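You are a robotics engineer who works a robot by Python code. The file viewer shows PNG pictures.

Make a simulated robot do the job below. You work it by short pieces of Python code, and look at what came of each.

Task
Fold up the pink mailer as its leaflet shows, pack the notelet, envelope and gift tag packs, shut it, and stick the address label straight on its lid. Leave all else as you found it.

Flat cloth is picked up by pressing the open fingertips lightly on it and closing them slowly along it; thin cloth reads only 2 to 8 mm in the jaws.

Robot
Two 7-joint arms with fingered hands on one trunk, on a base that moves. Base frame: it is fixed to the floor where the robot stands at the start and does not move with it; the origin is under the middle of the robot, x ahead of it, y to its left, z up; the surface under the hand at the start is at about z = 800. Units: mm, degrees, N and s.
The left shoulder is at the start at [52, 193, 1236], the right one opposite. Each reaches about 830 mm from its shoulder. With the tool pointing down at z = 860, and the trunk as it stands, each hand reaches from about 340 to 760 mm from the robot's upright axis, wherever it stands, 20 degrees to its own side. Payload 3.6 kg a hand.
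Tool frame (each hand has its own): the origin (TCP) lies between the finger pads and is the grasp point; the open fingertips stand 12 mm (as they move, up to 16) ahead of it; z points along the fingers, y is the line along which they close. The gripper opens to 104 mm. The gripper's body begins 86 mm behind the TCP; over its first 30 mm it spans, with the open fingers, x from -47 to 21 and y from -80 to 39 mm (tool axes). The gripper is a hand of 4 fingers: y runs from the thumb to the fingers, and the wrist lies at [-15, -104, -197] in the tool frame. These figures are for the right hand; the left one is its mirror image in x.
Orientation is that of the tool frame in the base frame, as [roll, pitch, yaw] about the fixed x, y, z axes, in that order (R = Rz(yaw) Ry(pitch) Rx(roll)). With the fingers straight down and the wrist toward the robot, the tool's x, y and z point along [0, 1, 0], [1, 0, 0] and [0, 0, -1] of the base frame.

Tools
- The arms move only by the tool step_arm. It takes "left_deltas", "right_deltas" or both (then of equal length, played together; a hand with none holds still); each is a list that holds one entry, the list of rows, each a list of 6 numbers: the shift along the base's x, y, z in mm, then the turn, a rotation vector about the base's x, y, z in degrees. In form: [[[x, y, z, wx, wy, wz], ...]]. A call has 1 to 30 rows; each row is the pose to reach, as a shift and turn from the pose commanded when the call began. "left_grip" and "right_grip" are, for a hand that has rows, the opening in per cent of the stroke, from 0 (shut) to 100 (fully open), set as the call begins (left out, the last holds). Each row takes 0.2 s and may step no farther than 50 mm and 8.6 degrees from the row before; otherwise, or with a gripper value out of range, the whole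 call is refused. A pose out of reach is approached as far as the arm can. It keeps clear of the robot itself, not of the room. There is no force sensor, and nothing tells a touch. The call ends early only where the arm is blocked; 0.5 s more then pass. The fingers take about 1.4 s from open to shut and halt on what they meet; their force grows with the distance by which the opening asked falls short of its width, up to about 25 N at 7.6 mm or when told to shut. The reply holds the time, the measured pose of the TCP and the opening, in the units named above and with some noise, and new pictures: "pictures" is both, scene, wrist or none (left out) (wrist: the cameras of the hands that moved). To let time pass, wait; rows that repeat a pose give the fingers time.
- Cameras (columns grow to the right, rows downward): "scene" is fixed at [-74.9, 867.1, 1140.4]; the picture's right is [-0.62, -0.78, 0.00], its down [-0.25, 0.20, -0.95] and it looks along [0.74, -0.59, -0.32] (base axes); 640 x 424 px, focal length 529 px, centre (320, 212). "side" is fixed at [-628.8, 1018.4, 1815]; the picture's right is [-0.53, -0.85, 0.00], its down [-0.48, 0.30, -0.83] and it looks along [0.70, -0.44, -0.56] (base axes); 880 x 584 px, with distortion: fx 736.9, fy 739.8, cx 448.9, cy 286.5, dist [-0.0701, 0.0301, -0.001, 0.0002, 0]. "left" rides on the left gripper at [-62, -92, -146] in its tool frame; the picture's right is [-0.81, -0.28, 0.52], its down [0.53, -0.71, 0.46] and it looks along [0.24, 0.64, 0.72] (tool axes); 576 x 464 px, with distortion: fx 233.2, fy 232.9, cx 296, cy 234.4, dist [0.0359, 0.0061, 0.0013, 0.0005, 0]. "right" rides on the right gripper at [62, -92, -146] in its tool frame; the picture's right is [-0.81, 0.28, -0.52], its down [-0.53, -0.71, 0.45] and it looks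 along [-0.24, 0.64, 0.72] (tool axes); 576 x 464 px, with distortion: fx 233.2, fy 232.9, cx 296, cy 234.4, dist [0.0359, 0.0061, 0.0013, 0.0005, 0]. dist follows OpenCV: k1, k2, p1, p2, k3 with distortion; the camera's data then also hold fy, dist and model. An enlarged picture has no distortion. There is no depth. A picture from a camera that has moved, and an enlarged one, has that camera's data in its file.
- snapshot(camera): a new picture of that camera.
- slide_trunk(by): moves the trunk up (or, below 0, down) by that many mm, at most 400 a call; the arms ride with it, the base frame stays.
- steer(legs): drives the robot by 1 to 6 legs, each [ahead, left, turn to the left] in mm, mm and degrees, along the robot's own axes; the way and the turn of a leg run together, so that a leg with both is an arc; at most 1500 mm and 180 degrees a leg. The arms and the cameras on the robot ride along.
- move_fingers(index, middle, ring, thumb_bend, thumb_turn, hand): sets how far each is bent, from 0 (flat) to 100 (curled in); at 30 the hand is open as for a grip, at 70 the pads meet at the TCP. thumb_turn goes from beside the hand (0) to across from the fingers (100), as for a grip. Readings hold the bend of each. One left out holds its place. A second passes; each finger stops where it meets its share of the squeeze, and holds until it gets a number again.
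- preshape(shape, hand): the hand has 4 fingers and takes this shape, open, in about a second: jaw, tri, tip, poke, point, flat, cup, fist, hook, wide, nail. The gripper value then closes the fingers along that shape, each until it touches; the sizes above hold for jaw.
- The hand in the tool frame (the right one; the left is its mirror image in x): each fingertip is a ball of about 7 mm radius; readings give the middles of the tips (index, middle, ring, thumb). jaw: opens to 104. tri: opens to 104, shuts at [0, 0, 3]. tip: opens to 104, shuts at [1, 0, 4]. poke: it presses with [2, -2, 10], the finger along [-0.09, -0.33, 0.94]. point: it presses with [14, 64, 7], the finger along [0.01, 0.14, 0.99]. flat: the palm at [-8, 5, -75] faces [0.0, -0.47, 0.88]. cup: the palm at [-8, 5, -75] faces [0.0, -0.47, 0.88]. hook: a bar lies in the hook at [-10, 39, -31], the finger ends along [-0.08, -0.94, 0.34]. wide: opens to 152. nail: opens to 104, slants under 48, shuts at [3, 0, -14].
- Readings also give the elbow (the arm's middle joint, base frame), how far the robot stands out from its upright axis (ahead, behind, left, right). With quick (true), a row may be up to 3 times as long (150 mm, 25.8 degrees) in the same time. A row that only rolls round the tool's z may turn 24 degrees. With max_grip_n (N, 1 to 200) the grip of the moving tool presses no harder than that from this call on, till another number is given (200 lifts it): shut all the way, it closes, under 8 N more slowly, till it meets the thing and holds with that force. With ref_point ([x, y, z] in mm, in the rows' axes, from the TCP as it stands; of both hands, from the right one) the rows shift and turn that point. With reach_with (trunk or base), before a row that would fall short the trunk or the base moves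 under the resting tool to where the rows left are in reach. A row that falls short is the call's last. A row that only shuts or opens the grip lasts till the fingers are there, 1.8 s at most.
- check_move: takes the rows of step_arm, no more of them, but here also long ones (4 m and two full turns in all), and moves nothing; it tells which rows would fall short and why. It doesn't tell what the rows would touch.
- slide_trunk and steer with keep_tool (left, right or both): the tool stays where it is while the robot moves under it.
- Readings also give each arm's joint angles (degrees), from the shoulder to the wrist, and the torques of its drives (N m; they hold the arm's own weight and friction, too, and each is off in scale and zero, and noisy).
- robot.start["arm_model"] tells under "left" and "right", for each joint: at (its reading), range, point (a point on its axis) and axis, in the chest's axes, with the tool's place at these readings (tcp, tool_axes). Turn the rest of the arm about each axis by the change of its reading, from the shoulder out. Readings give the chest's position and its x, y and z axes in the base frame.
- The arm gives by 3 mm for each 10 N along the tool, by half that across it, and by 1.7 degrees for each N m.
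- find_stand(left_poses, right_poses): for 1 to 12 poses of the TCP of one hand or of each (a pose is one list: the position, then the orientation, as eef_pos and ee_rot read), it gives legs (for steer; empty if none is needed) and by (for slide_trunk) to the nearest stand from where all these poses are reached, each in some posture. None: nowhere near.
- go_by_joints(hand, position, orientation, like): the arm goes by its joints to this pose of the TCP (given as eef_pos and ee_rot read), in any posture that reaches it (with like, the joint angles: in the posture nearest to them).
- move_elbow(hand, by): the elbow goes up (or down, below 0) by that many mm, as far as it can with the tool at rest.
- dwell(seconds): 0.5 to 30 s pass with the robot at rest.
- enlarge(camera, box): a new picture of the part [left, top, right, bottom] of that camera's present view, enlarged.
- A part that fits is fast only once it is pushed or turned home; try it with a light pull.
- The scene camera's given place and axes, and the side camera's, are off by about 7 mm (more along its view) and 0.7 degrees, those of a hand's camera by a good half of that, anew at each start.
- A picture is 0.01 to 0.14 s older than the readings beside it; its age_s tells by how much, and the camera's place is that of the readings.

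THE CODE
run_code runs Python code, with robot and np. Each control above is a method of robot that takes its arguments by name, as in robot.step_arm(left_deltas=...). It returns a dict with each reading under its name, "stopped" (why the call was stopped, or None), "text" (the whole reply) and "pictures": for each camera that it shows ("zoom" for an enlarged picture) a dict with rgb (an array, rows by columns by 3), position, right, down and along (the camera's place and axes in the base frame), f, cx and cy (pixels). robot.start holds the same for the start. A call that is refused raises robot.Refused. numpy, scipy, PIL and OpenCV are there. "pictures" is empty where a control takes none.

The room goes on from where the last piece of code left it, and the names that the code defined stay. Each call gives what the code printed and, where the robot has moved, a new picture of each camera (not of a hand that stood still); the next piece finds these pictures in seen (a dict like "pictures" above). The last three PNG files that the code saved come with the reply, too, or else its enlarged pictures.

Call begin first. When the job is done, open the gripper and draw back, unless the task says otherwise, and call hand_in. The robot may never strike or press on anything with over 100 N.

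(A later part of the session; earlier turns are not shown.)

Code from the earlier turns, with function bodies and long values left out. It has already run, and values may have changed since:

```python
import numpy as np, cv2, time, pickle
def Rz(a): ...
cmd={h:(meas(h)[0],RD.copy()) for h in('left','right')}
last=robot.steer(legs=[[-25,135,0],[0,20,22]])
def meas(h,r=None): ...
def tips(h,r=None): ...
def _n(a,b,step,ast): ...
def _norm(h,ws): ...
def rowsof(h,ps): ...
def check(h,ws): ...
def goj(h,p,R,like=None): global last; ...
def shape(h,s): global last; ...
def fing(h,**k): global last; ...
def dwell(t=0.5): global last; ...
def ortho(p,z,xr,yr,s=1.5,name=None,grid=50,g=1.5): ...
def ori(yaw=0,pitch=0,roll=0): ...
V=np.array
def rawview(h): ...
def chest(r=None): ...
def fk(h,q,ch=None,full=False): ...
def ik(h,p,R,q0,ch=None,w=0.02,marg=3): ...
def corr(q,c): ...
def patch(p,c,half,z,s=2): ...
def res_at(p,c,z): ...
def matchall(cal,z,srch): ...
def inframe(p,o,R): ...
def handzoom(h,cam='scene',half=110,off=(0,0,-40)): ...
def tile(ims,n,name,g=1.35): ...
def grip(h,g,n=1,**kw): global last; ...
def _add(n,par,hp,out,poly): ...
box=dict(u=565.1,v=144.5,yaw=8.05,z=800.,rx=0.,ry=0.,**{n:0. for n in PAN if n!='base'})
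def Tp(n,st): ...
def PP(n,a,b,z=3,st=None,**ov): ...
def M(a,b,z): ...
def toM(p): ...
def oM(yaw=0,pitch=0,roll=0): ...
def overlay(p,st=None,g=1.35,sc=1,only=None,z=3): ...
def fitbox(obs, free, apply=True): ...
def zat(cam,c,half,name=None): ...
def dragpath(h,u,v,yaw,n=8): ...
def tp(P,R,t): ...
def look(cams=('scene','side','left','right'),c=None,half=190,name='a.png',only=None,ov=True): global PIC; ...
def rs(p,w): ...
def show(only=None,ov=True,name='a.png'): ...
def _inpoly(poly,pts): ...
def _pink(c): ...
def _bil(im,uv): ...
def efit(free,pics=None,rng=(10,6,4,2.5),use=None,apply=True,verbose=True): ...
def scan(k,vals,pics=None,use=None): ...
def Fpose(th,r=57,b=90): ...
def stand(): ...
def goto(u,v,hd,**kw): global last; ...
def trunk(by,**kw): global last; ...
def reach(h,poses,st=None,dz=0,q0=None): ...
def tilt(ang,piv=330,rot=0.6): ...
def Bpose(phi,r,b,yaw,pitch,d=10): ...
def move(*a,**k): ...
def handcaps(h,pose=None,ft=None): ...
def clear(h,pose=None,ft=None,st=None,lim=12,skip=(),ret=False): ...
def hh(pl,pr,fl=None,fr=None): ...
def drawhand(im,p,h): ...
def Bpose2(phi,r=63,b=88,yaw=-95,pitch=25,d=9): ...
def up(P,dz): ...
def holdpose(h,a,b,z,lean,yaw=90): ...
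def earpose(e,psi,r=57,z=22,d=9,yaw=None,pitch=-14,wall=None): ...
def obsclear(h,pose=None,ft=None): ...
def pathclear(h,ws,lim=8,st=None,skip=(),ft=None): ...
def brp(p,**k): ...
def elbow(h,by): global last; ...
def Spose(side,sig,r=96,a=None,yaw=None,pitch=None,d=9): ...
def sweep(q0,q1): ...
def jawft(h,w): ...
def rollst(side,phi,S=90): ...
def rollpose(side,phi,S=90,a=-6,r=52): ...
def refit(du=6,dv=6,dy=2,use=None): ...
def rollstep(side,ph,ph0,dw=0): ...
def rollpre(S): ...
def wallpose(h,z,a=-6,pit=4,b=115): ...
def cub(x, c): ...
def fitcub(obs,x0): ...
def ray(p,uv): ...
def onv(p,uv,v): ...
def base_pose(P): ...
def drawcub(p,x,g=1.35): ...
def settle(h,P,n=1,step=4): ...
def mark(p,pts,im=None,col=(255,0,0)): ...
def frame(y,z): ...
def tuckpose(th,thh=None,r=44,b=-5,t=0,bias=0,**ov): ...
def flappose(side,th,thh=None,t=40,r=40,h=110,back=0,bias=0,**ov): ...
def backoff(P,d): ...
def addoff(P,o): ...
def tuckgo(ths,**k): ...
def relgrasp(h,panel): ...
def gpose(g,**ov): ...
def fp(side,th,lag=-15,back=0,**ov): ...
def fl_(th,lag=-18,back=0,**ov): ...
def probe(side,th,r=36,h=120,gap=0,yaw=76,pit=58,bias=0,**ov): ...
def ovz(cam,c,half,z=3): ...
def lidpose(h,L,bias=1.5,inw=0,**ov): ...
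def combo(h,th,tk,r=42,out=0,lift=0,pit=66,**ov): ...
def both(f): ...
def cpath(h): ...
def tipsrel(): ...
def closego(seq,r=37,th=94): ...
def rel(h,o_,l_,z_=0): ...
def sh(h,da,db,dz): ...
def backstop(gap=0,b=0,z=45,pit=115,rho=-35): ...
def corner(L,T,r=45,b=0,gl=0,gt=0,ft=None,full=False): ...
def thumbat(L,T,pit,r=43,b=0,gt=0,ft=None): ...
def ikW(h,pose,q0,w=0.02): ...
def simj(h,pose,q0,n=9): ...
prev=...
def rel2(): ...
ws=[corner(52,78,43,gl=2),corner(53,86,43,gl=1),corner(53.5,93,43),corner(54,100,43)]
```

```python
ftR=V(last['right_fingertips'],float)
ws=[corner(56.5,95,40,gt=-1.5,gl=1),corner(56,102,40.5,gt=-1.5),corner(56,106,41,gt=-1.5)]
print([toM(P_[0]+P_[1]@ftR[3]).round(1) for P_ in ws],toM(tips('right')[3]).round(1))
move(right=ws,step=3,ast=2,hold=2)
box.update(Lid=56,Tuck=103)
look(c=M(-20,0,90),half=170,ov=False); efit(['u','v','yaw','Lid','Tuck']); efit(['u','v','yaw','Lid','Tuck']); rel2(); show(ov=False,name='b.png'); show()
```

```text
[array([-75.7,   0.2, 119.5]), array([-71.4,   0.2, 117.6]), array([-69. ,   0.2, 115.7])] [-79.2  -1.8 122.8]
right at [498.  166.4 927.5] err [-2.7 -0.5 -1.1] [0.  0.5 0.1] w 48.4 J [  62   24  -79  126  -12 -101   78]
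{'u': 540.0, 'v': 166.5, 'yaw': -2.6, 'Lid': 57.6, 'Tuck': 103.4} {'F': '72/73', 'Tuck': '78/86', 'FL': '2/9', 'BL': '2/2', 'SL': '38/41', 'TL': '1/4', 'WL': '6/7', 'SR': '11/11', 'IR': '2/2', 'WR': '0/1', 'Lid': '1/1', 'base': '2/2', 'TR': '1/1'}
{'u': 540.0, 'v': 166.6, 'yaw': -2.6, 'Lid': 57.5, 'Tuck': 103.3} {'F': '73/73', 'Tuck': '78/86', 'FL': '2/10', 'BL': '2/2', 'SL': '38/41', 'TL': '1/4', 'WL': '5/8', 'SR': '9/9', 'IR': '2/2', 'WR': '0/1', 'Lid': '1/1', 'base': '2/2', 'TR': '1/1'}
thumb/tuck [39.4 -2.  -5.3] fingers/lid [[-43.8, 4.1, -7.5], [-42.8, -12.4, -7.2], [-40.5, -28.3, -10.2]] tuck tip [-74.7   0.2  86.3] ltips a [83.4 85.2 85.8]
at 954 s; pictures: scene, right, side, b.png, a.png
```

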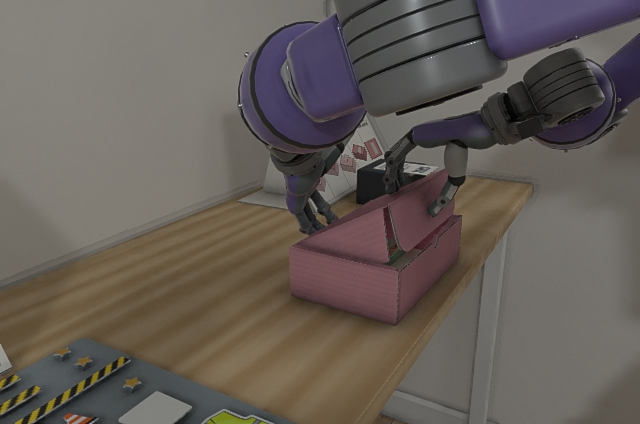

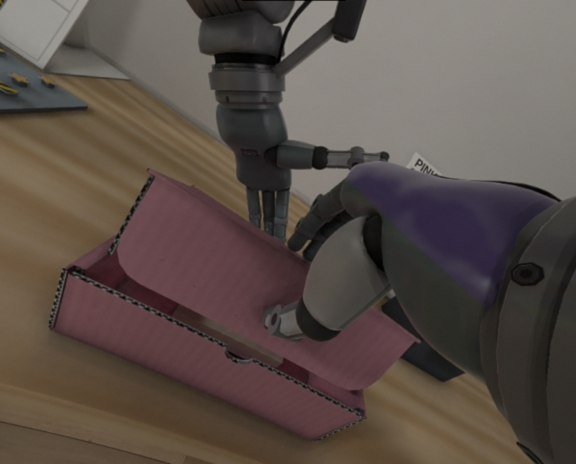

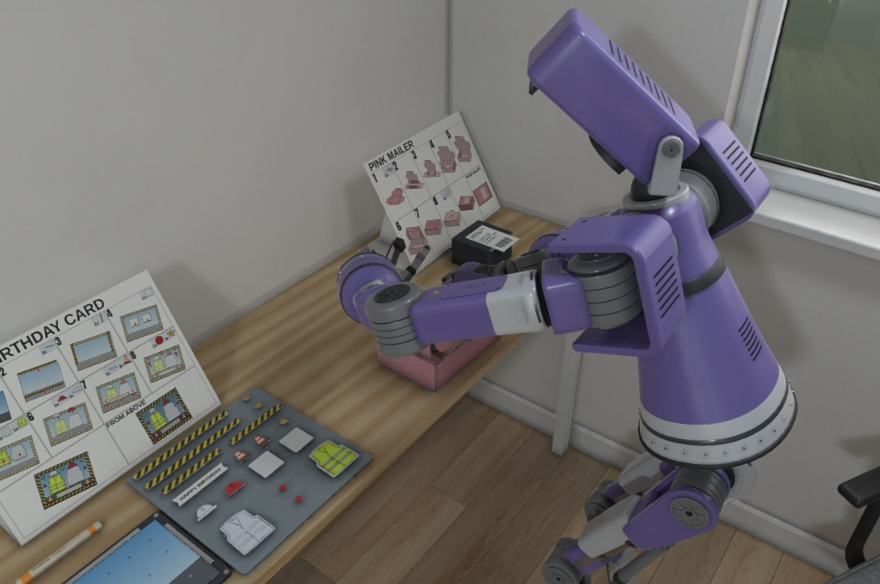

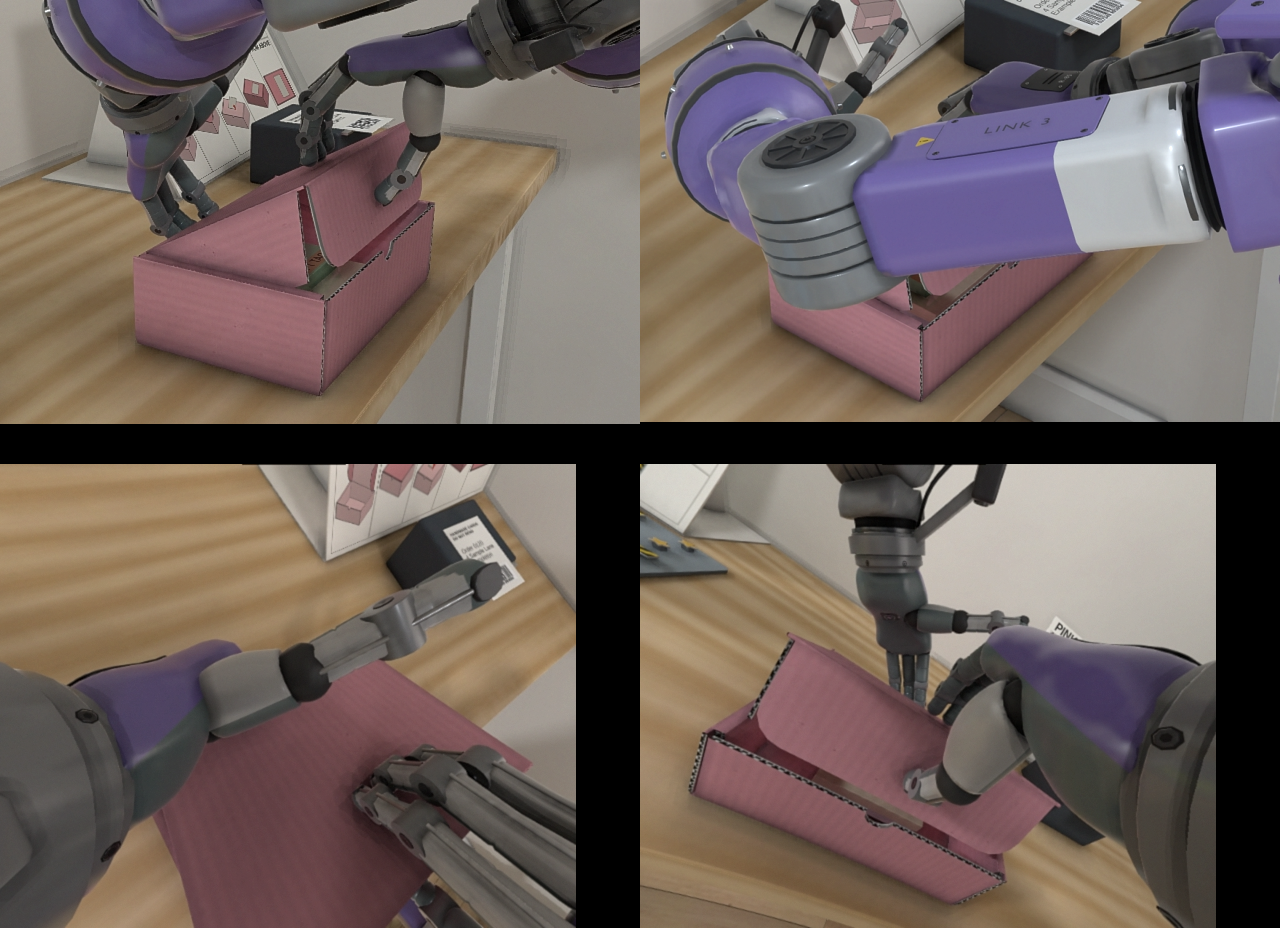

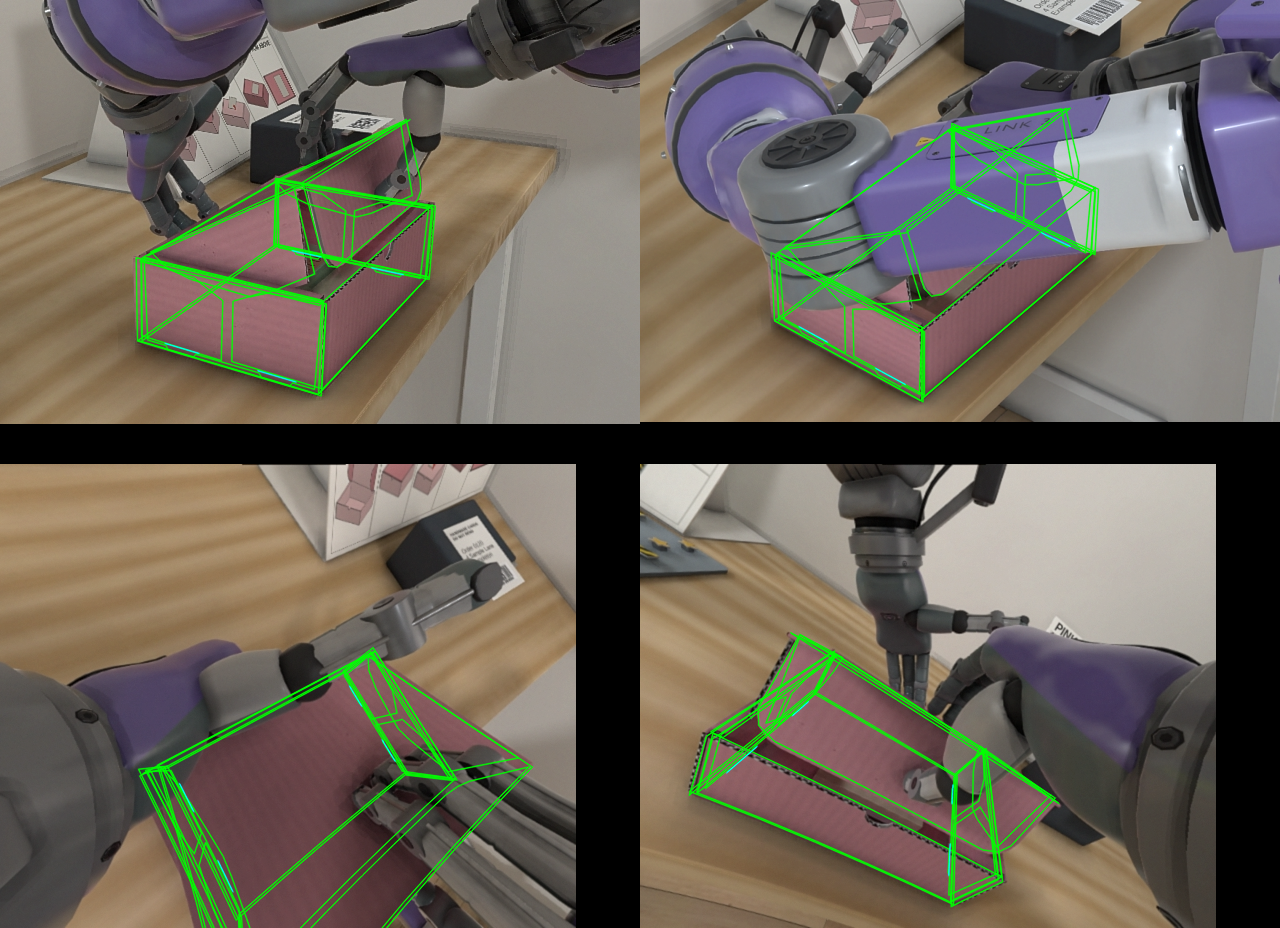

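```python
ftR=V(last['right_fingertips'],float)
def cgo(seq,r=39.4,b=-2,step=3):
    Pa=corner(box['Lid'],box['Tuck'],r,b,gt=-1.7); o_=cmd['right'][0]+cmd['right'][1]@ftR[3]-(Pa[0]+Pa[1]@ftR[3]); print('offset',o_.round(1))
    ws=[(lambda P_:(P_[0]+o_,P_[1]))(corner(L,T,r,b,gt=-1.7)) for L,T in seq]
    move(right=ws,step=step,ast=2,hold=2); box.update(Lid=seq[-1][0],Tuck=seq[-1][1])
cgo([(58.5,107.5),(61,108)])
look(c=M(-20,0,80),half=150,ov=False); efit(['u','v','yaw','Lid','Tuck']); efit(['u','v','yaw','Lid','Tuck']); rel2(); show(ov=False,name='b.png'); show()
```

```text
offset [2.8 0.5 0.9]
right at [499.1 167.5 919.4] err [-1.7  1.3 -0.3] [0.  0.5 0.2] w 48.4 J [  62   23  -82  125  -16 -101   81]
{'u': 540.7, 'v': 166.1, 'yaw': -2.8, 'Lid': 60.9, 'Tuck': 108.2} {'F': '54/63', 'B': '1/2', 'Tuck': '74/82', 'FL': '3/8', 'BL': '2/2', 'SL': '40/44', 'TL': '4/5', 'WL': '4/9', 'SR': '7/8', 'TR': '0/1', 'IL': '0/2', 'base': '0/1', 'IR': '1/1'}
{'u': 540.6, 'v': 166.0, 'yaw': -2.8, 'Lid': 60.9, 'Tuck': 108.2} {'F': '55/63', 'B': '0/2', 'Tuck': '75/81', 'FL': '3/9', 'BL': '2/2', 'SL': '41/45', 'TL': '4/5', 'WL': '4/9', 'SR': '6/7', 'TR': '0/1', 'IL': '0/2', 'base': '0/1', 'IR': '1/1'}
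thumb/tuck [39.8 -1.2 -5.3] fingers/lid [[-47.9, 5.1, -7.7], [-46.5, -11.4, -7.3], [-44.1, -27.4, -10.2]] tuck tip [-69.7   0.1  76.3] ltips a [83.6 82.9 85.2]
at 955 s; pictures: scene, right, side, b.png, a.png
```

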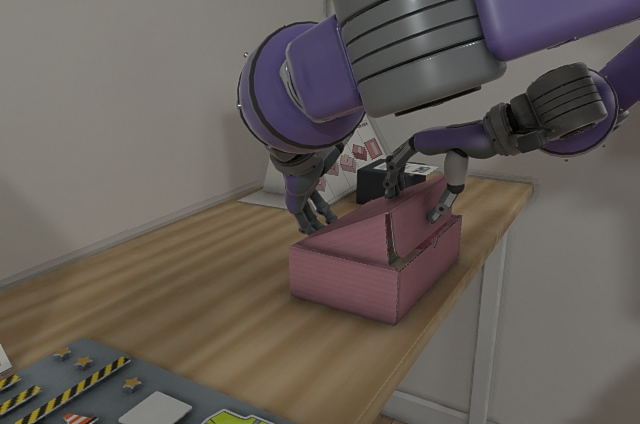

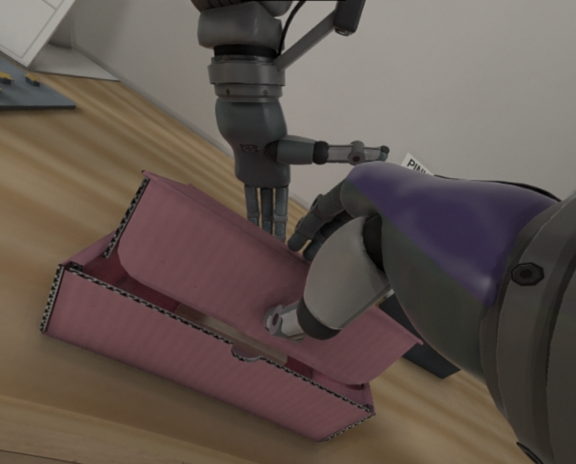

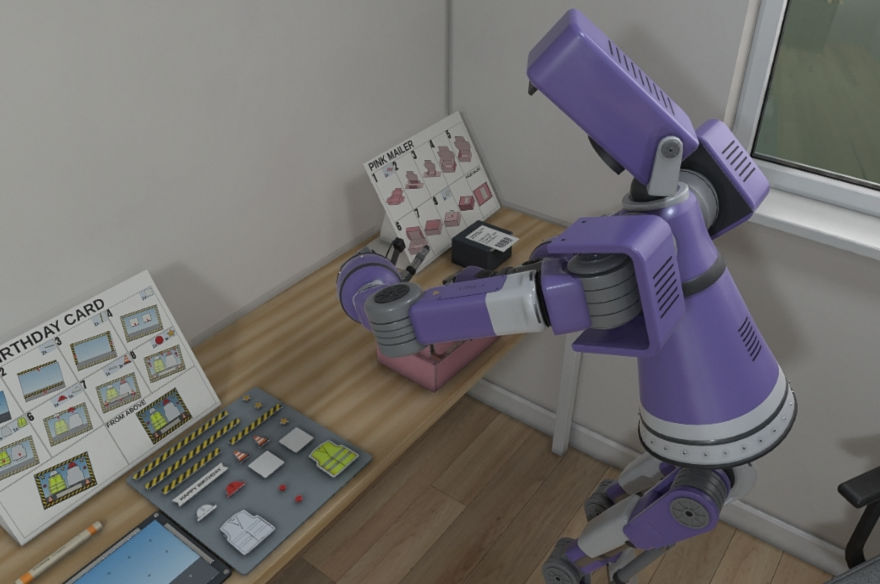

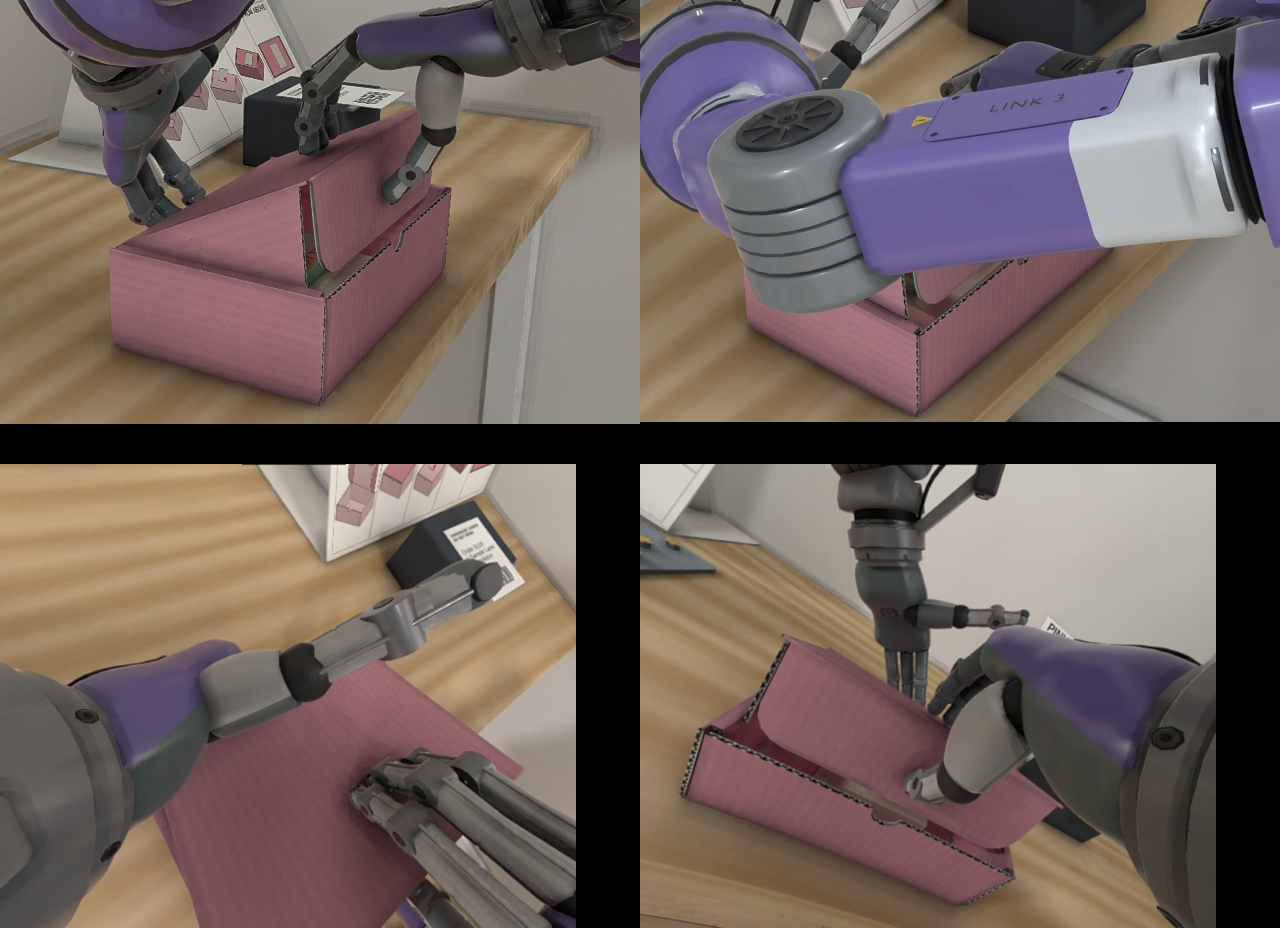

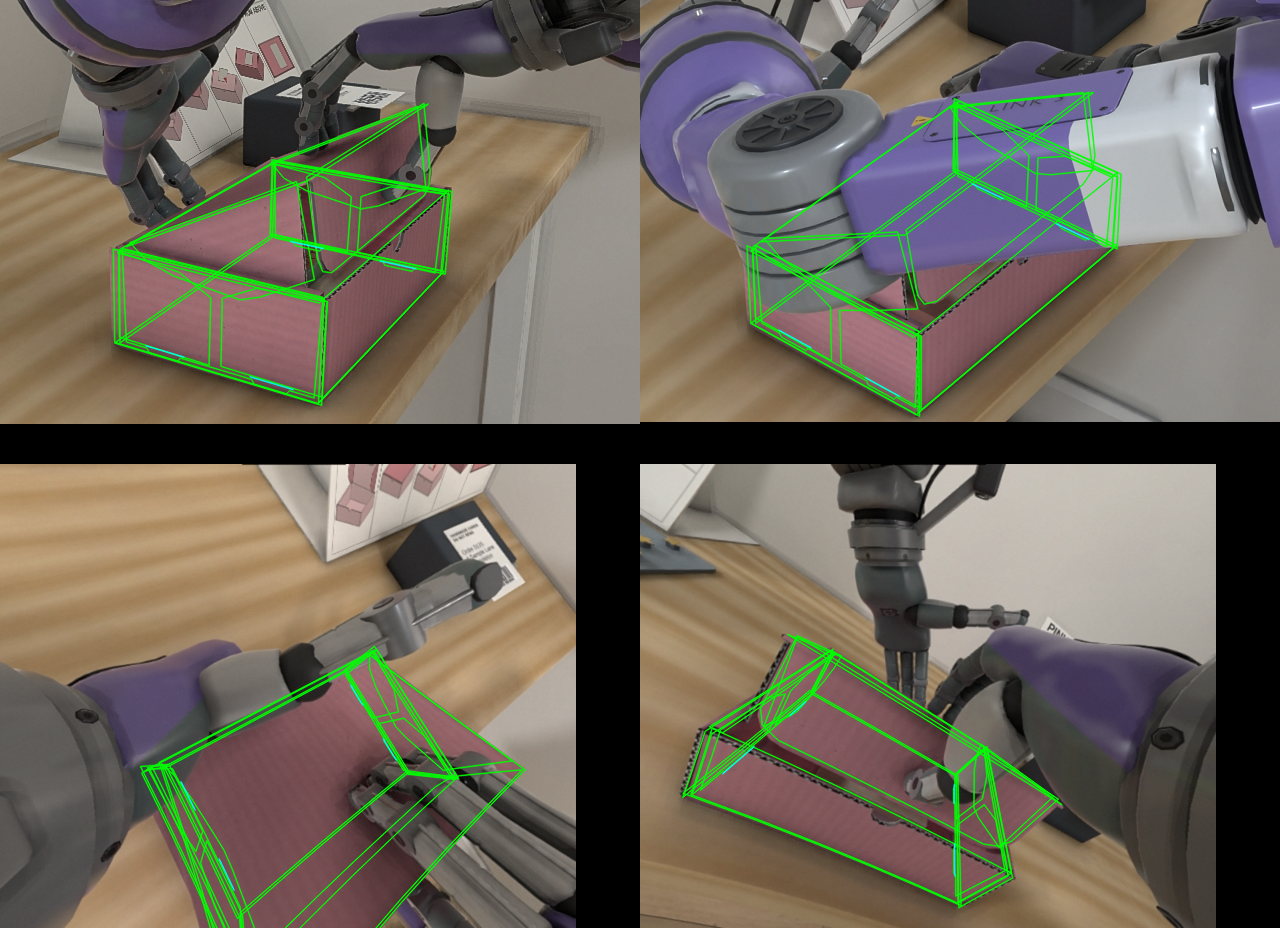

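```python
cgo([(63.5,108),(66,107),(69,105)])
look(c=M(-20,0,80),half=150,ov=False); efit(['u','v','yaw','Lid','Tuck']); rel2(); show(ov=False,name='b.png'); show()
```

```text
offset [1.9 0.8 0.6]
right at [492.4 166.5 902.7] err [-0.6  0.1 -0.5] [-0.1  0.2  0.1] w 49.0 J [ 59  24 -88 123 -30 -99  85]
{'u': 539.3, 'v': 166.5, 'yaw': -2.7, 'Lid': 67.4, 'Tuck': 109.2} {'F': '59/71', 'B': '0/1', 'Lid': '1/2', 'Tuck': '33/34', 'FL': '1/9', 'BL': '2/2', 'SL': '39/42', 'TL': '2/5', 'WL': '6/8', 'SR': '11/11', 'IL': '1/1'}
thumb/tuck [43.8 -2.6 -5.7] fingers/lid [[-47.7, 3.3, -5.5], [-45.6, -13.8, -5.0], [-43.6, -29.1, -7.7]] tuck tip [-68.2   0.1  59.7] ltips a [82.3 84.  85.5]
at 958 s; pictures: scene, right, side, b.png, a.png
```

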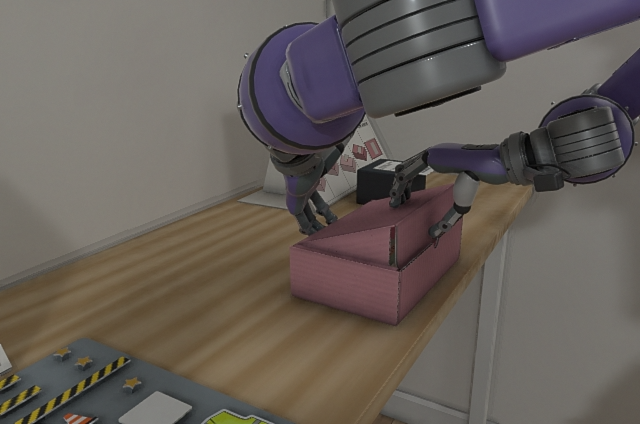

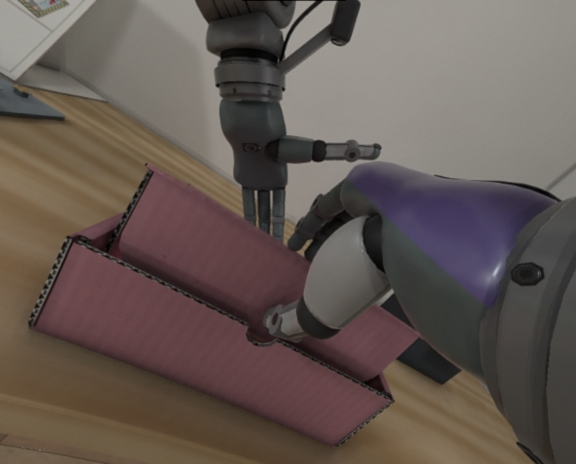

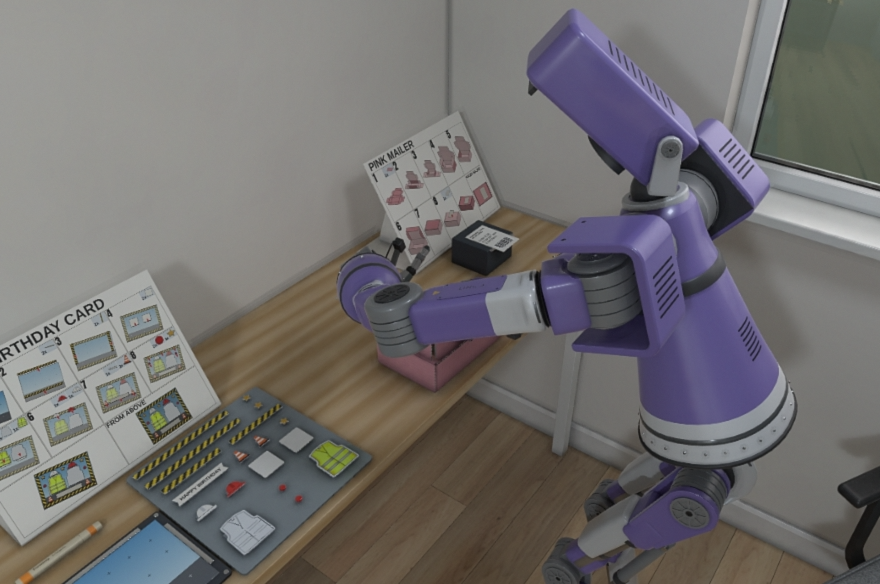

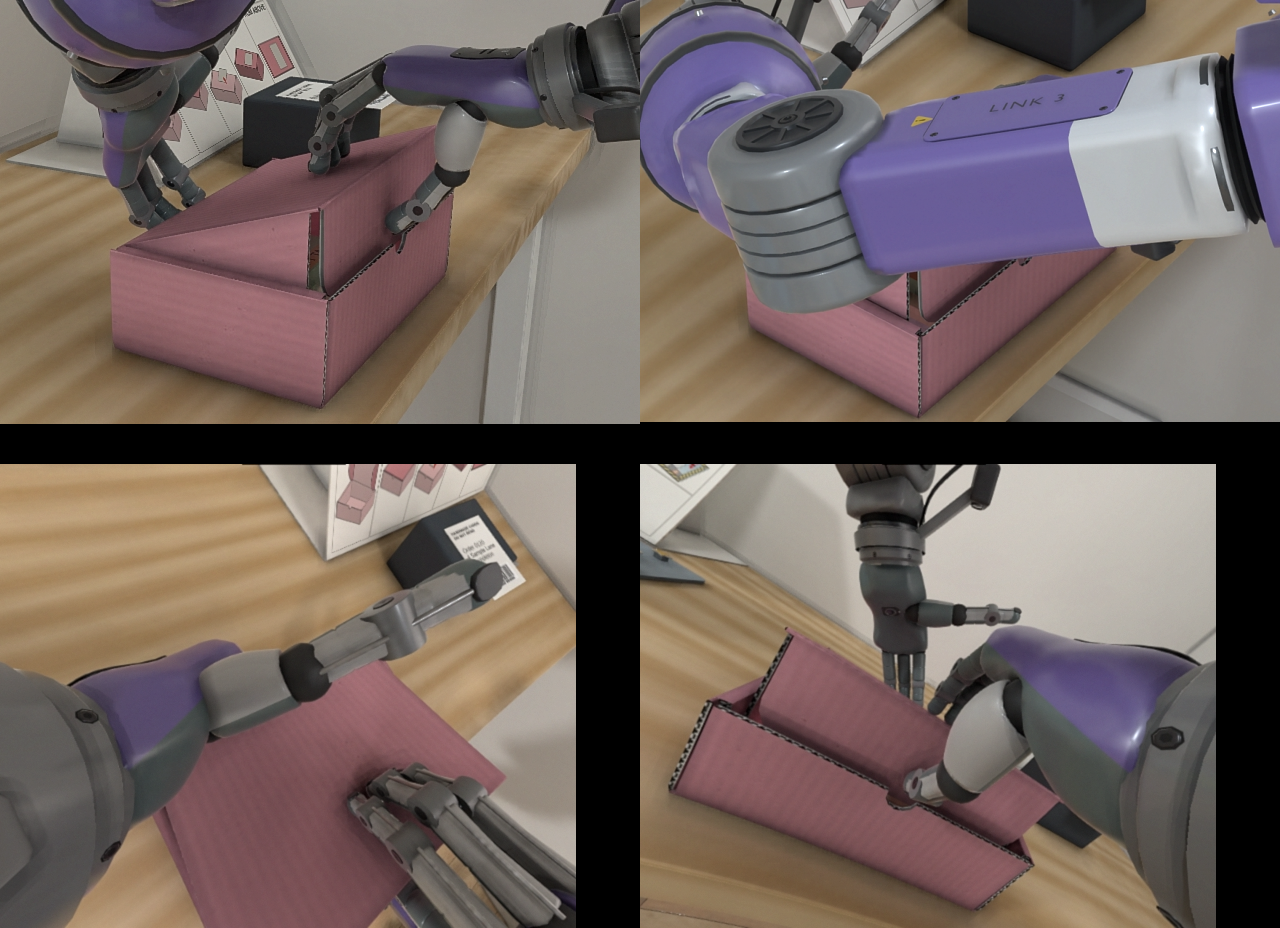

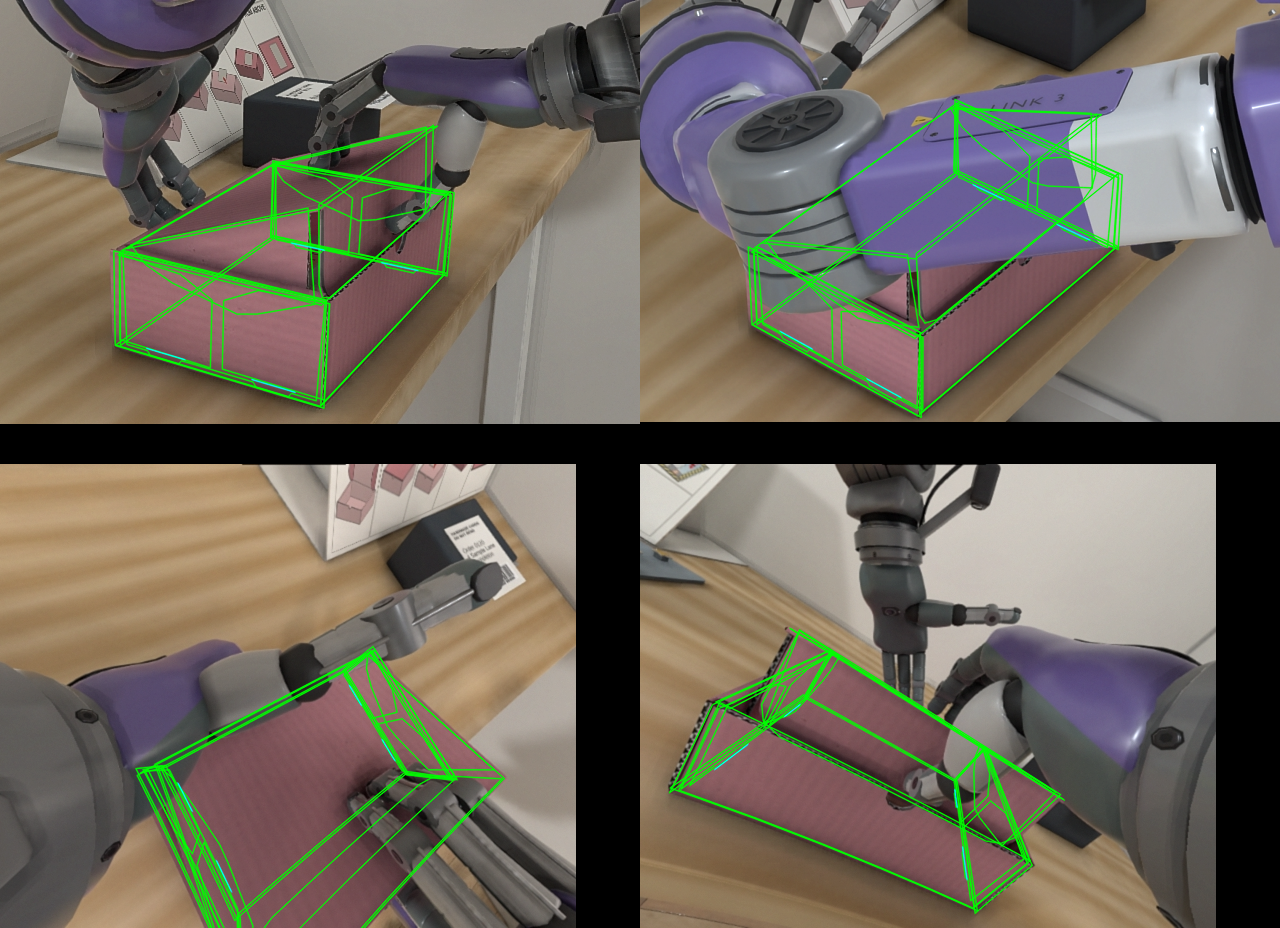

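```python
ftR=V(last['right_fingertips'],float)
P0_,R0_=cmd['right']; m0=P0_+R0_@ftR[1]
Rl,tl=Tp('Lid',box); mloc=(m0-tl)@Rl; print(mloc, np.degrees(np.arcsin(R0_[0,2])))
def lidpress(L,pit,dz=0,s=None,b=None):
    Rl,tl=Tp('Lid',dict(box,Lid=L)); q=mloc.copy(); q[2]+=dz
    if s is not None: q[0]=296-s
    if b is not None: q[1]=b
    R=Rz(box['yaw'])@ori(0,pit,0); return (tl+Rl@q-R@ftR[1],R)
ws=[lidpress(68,32),lidpress(69,25),lidpress(71,18),lidpress(75,14)]
for P_,L_ in zip(ws,(68,69,71,75)): print(toM(P_[0]+P_[1]@ftR[3]).round(1),clear('right',P_,st=dict(box,Lid=L_,Tuck=103),lim=8))
move(right=ws,step=4,ast=3,hold=2); box.update(Lid=75,Tuck=100)
look(c=M(-20,0,80),half=150,ov=False); efit(['u','v','yaw','Lid','Tuck']); rel2(); show(ov=False,name='b.png')
```

```text
[250.1 -13.9  -5.8] 31.257741915573153
[-72.3  -2.5  81.8] Tuck-t3:-7 Lid-m3:-1 Lid-i3:-1 Lid-r3:1 F-t3:2
[-76.7  -2.5  86.9] Tuck-t3:-2 Lid-m3:-1 Lid-i3:-1 Lid-r3:2 F-t3:7
[-81.   -2.5  90.7] Lid-i3:-1 Lid-m3:-1 Lid-r3:2 Tuck-t3:3
[-84.7  -2.5  88.1] Lid-i3:-2 Lid-m3:-1 Lid-r3:2 Tuck-t3:5
right at [484.6 167.4 898.8] err [-0.6  0.8 -0.4] [-0.  -0.3  0. ] w 48.5 J [  60   23  -78  124   -8 -102   79]
{'u': 537.3, 'v': 167.2, 'yaw': -2.3, 'Lid': 76.1, 'Tuck': 101.0} {'F': '64/64', 'B': '1/3', 'Lid': '3/5', 'Tuck': '16/17', 'FL': '1/8', 'BL': '2/2', 'SL': '35/38', 'TL': '2/4', 'WL': '7/8', 'SR': '10/10', 'TR': '1/1', 'IR': '1/1', 'IL': '2/2'}
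thumb/tuck [ 17.7  -2.  -10.5] fingers/lid [[-49.6, 3.4, -7.3], [-49.1, -13.5, -7.6], [-46.7, -29.0, -11.0]] tuck tip [-74.3   0.1  38. ] ltips a [84.7 85.4 86.9]
at 960 s; pictures: scene, right, side, a.png, b.png
```

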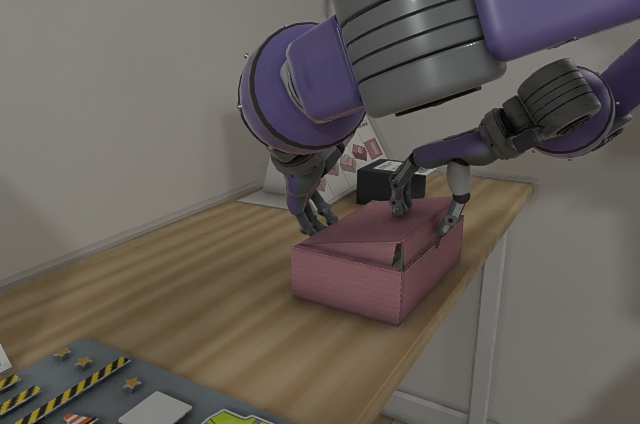

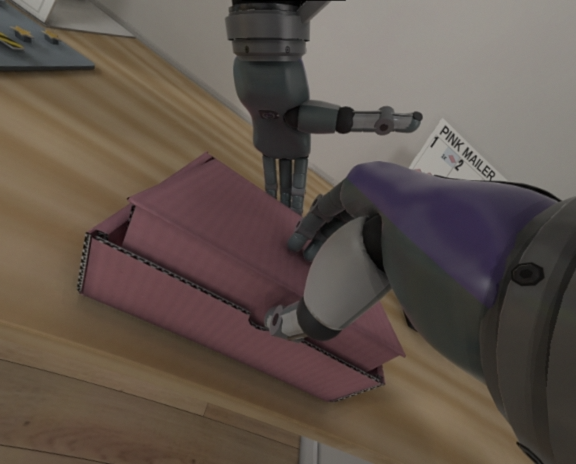

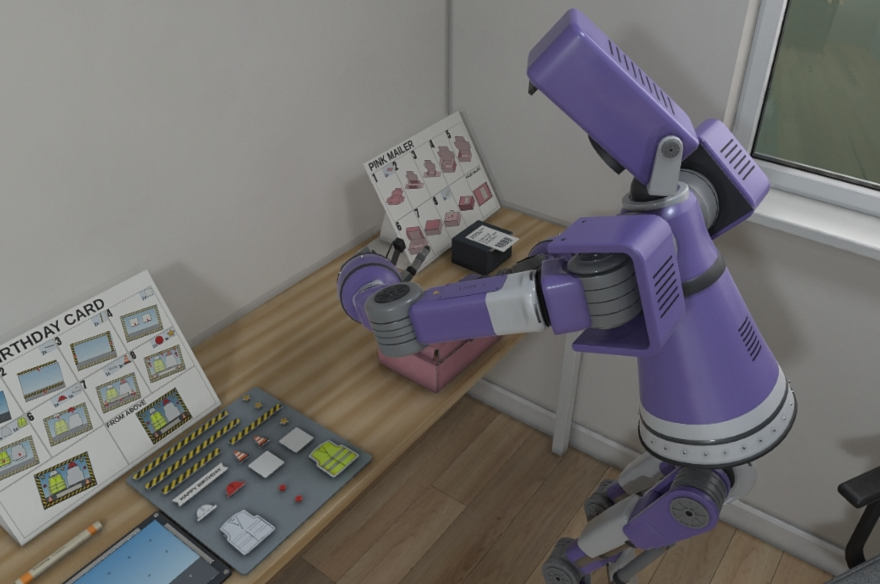

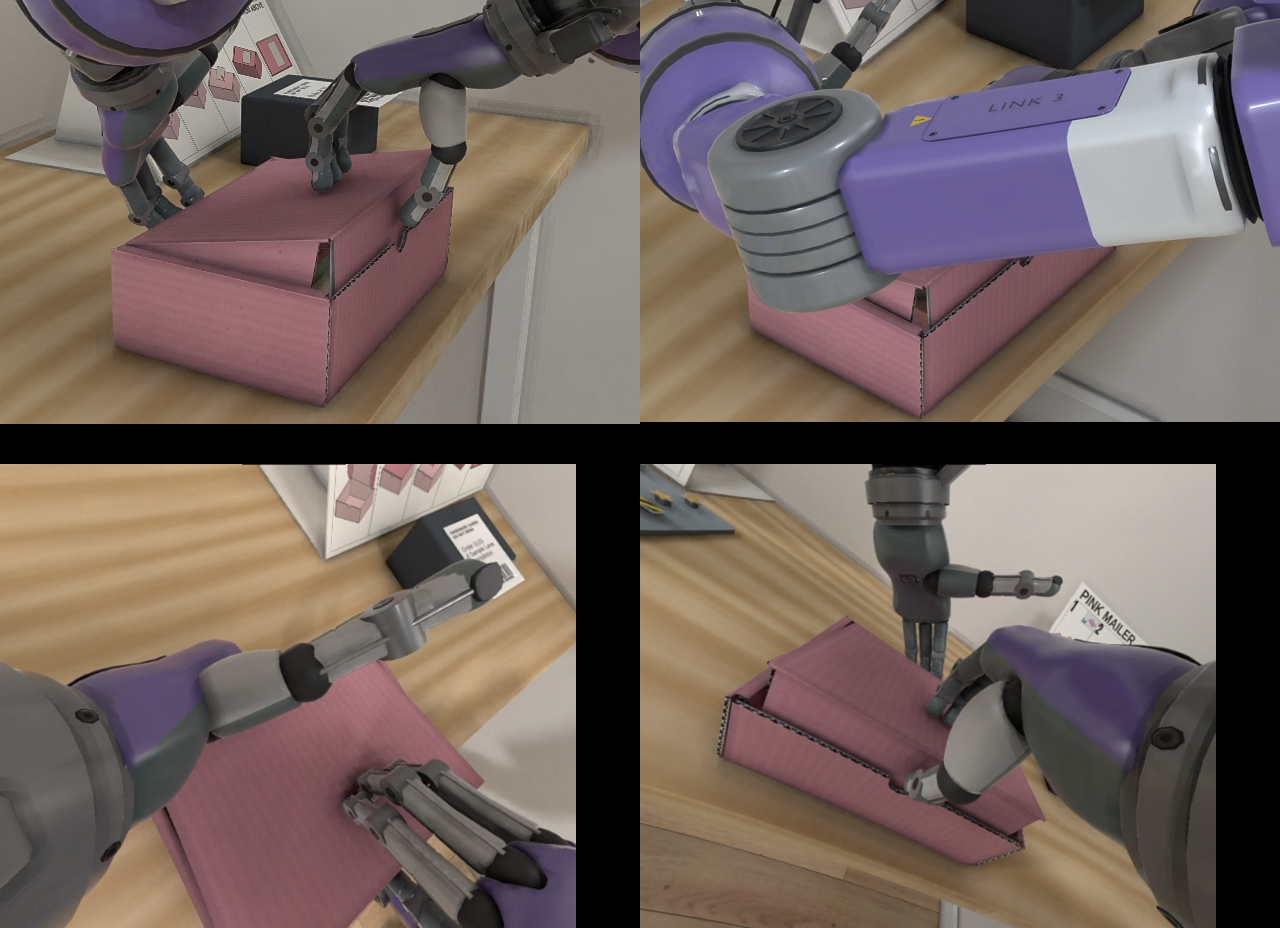

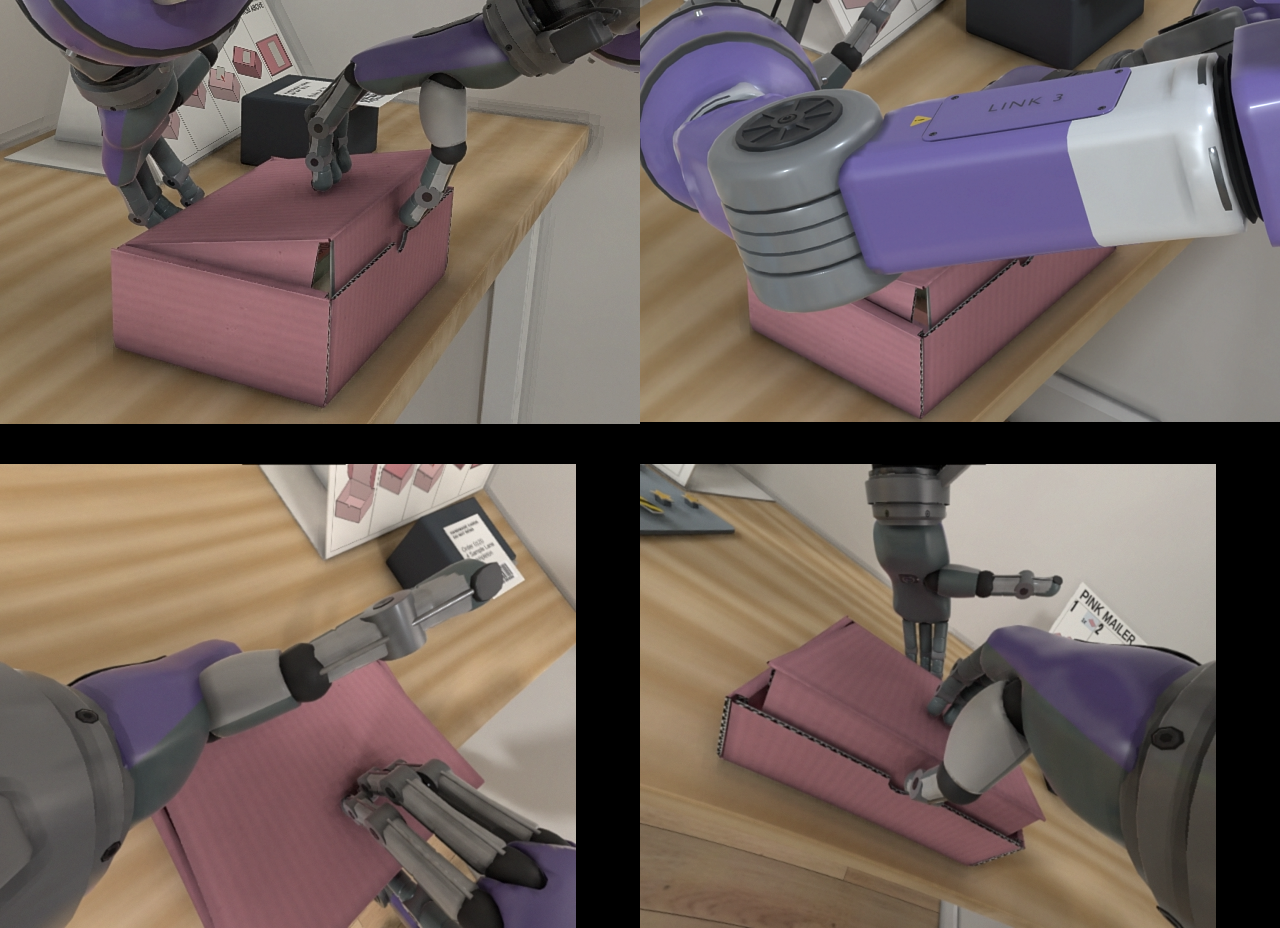

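```python
fing('right',thumb_bend=30); dwell(0.7)
ftR=V(last['right_fingertips'],float)
P0_,R0_=cmd['right']; m0=P0_+R0_@ftR[1]; Rl,tl=Tp('Lid',box); mloc=(m0-tl)@Rl; print(mloc)
ws=[lidpress(80,13),lidpress(83,12),lidpress(86,11)]
for P_,L_ in zip(ws,(80,83,86)): print(toM(P_[0]+P_[1]@ftR[3]).round(1),clear('right',P_,st=dict(box,Lid=L_,Tuck=95),lim=8))
move(right=ws,step=3,ast=3,hold=2); box.update(Lid=86,Tuck=93)
look(c=M(-20,0,60),half=150,ov=False); efit(['u','v','yaw','Lid']); rel2(); show(ov=False,name='b.png')
```

```text
right [51.0, 52.0, 51.0, 33.0, 100.0] [[5.7, 32.2, 4.4], [-11.0, 30.7, 3.8], [-26.7, 31.5, -0.2], [-4.6, -57.8, 2.5]]
[247.5 -14.   -7.5]
[-110.7   -7.4   79. ] Lid-m3:0 Lid-i3:0 Lid-r3:4
[-112.1   -7.4   75.4] Lid-i3:0 Lid-m3:0 Lid-r3:4
[-113.2   -7.4   71.7] Lid-i3:0 Lid-m3:0 Lid-r3:4
right at [481.2 168.2 885.8] err [0.2 1.6 2.1] [ 0.2 -0.3 -0. ] w 75.4 J [  60   23  -78  123   -5 -100   80]
{'u': 537.4, 'v': 166.7, 'yaw': -2.4, 'Lid': 86.5} {'F': '50/62', 'B': '2/3', 'Lid': '1/3', 'FL': '2/7', 'BL': '2/2', 'SL': '38/40', 'TL': '3/5', 'WL': '2/2', 'SR': '4/6', 'Tuck': '2/3', 'IL': '1/1', 'TR': '2/2'}
thumb/tuck [  3.9  -5.9 -38.6] fingers/lid [[-50.0, 4.7, -10.5], [-47.2, -11.9, -11.5], [-48.3, -27.7, -14.6]] tuck tip [-75.    0.   10.9] ltips a [84.5 85.2 86.7]
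at 964 s; pictures: scene, right, side, a.png, b.png
```

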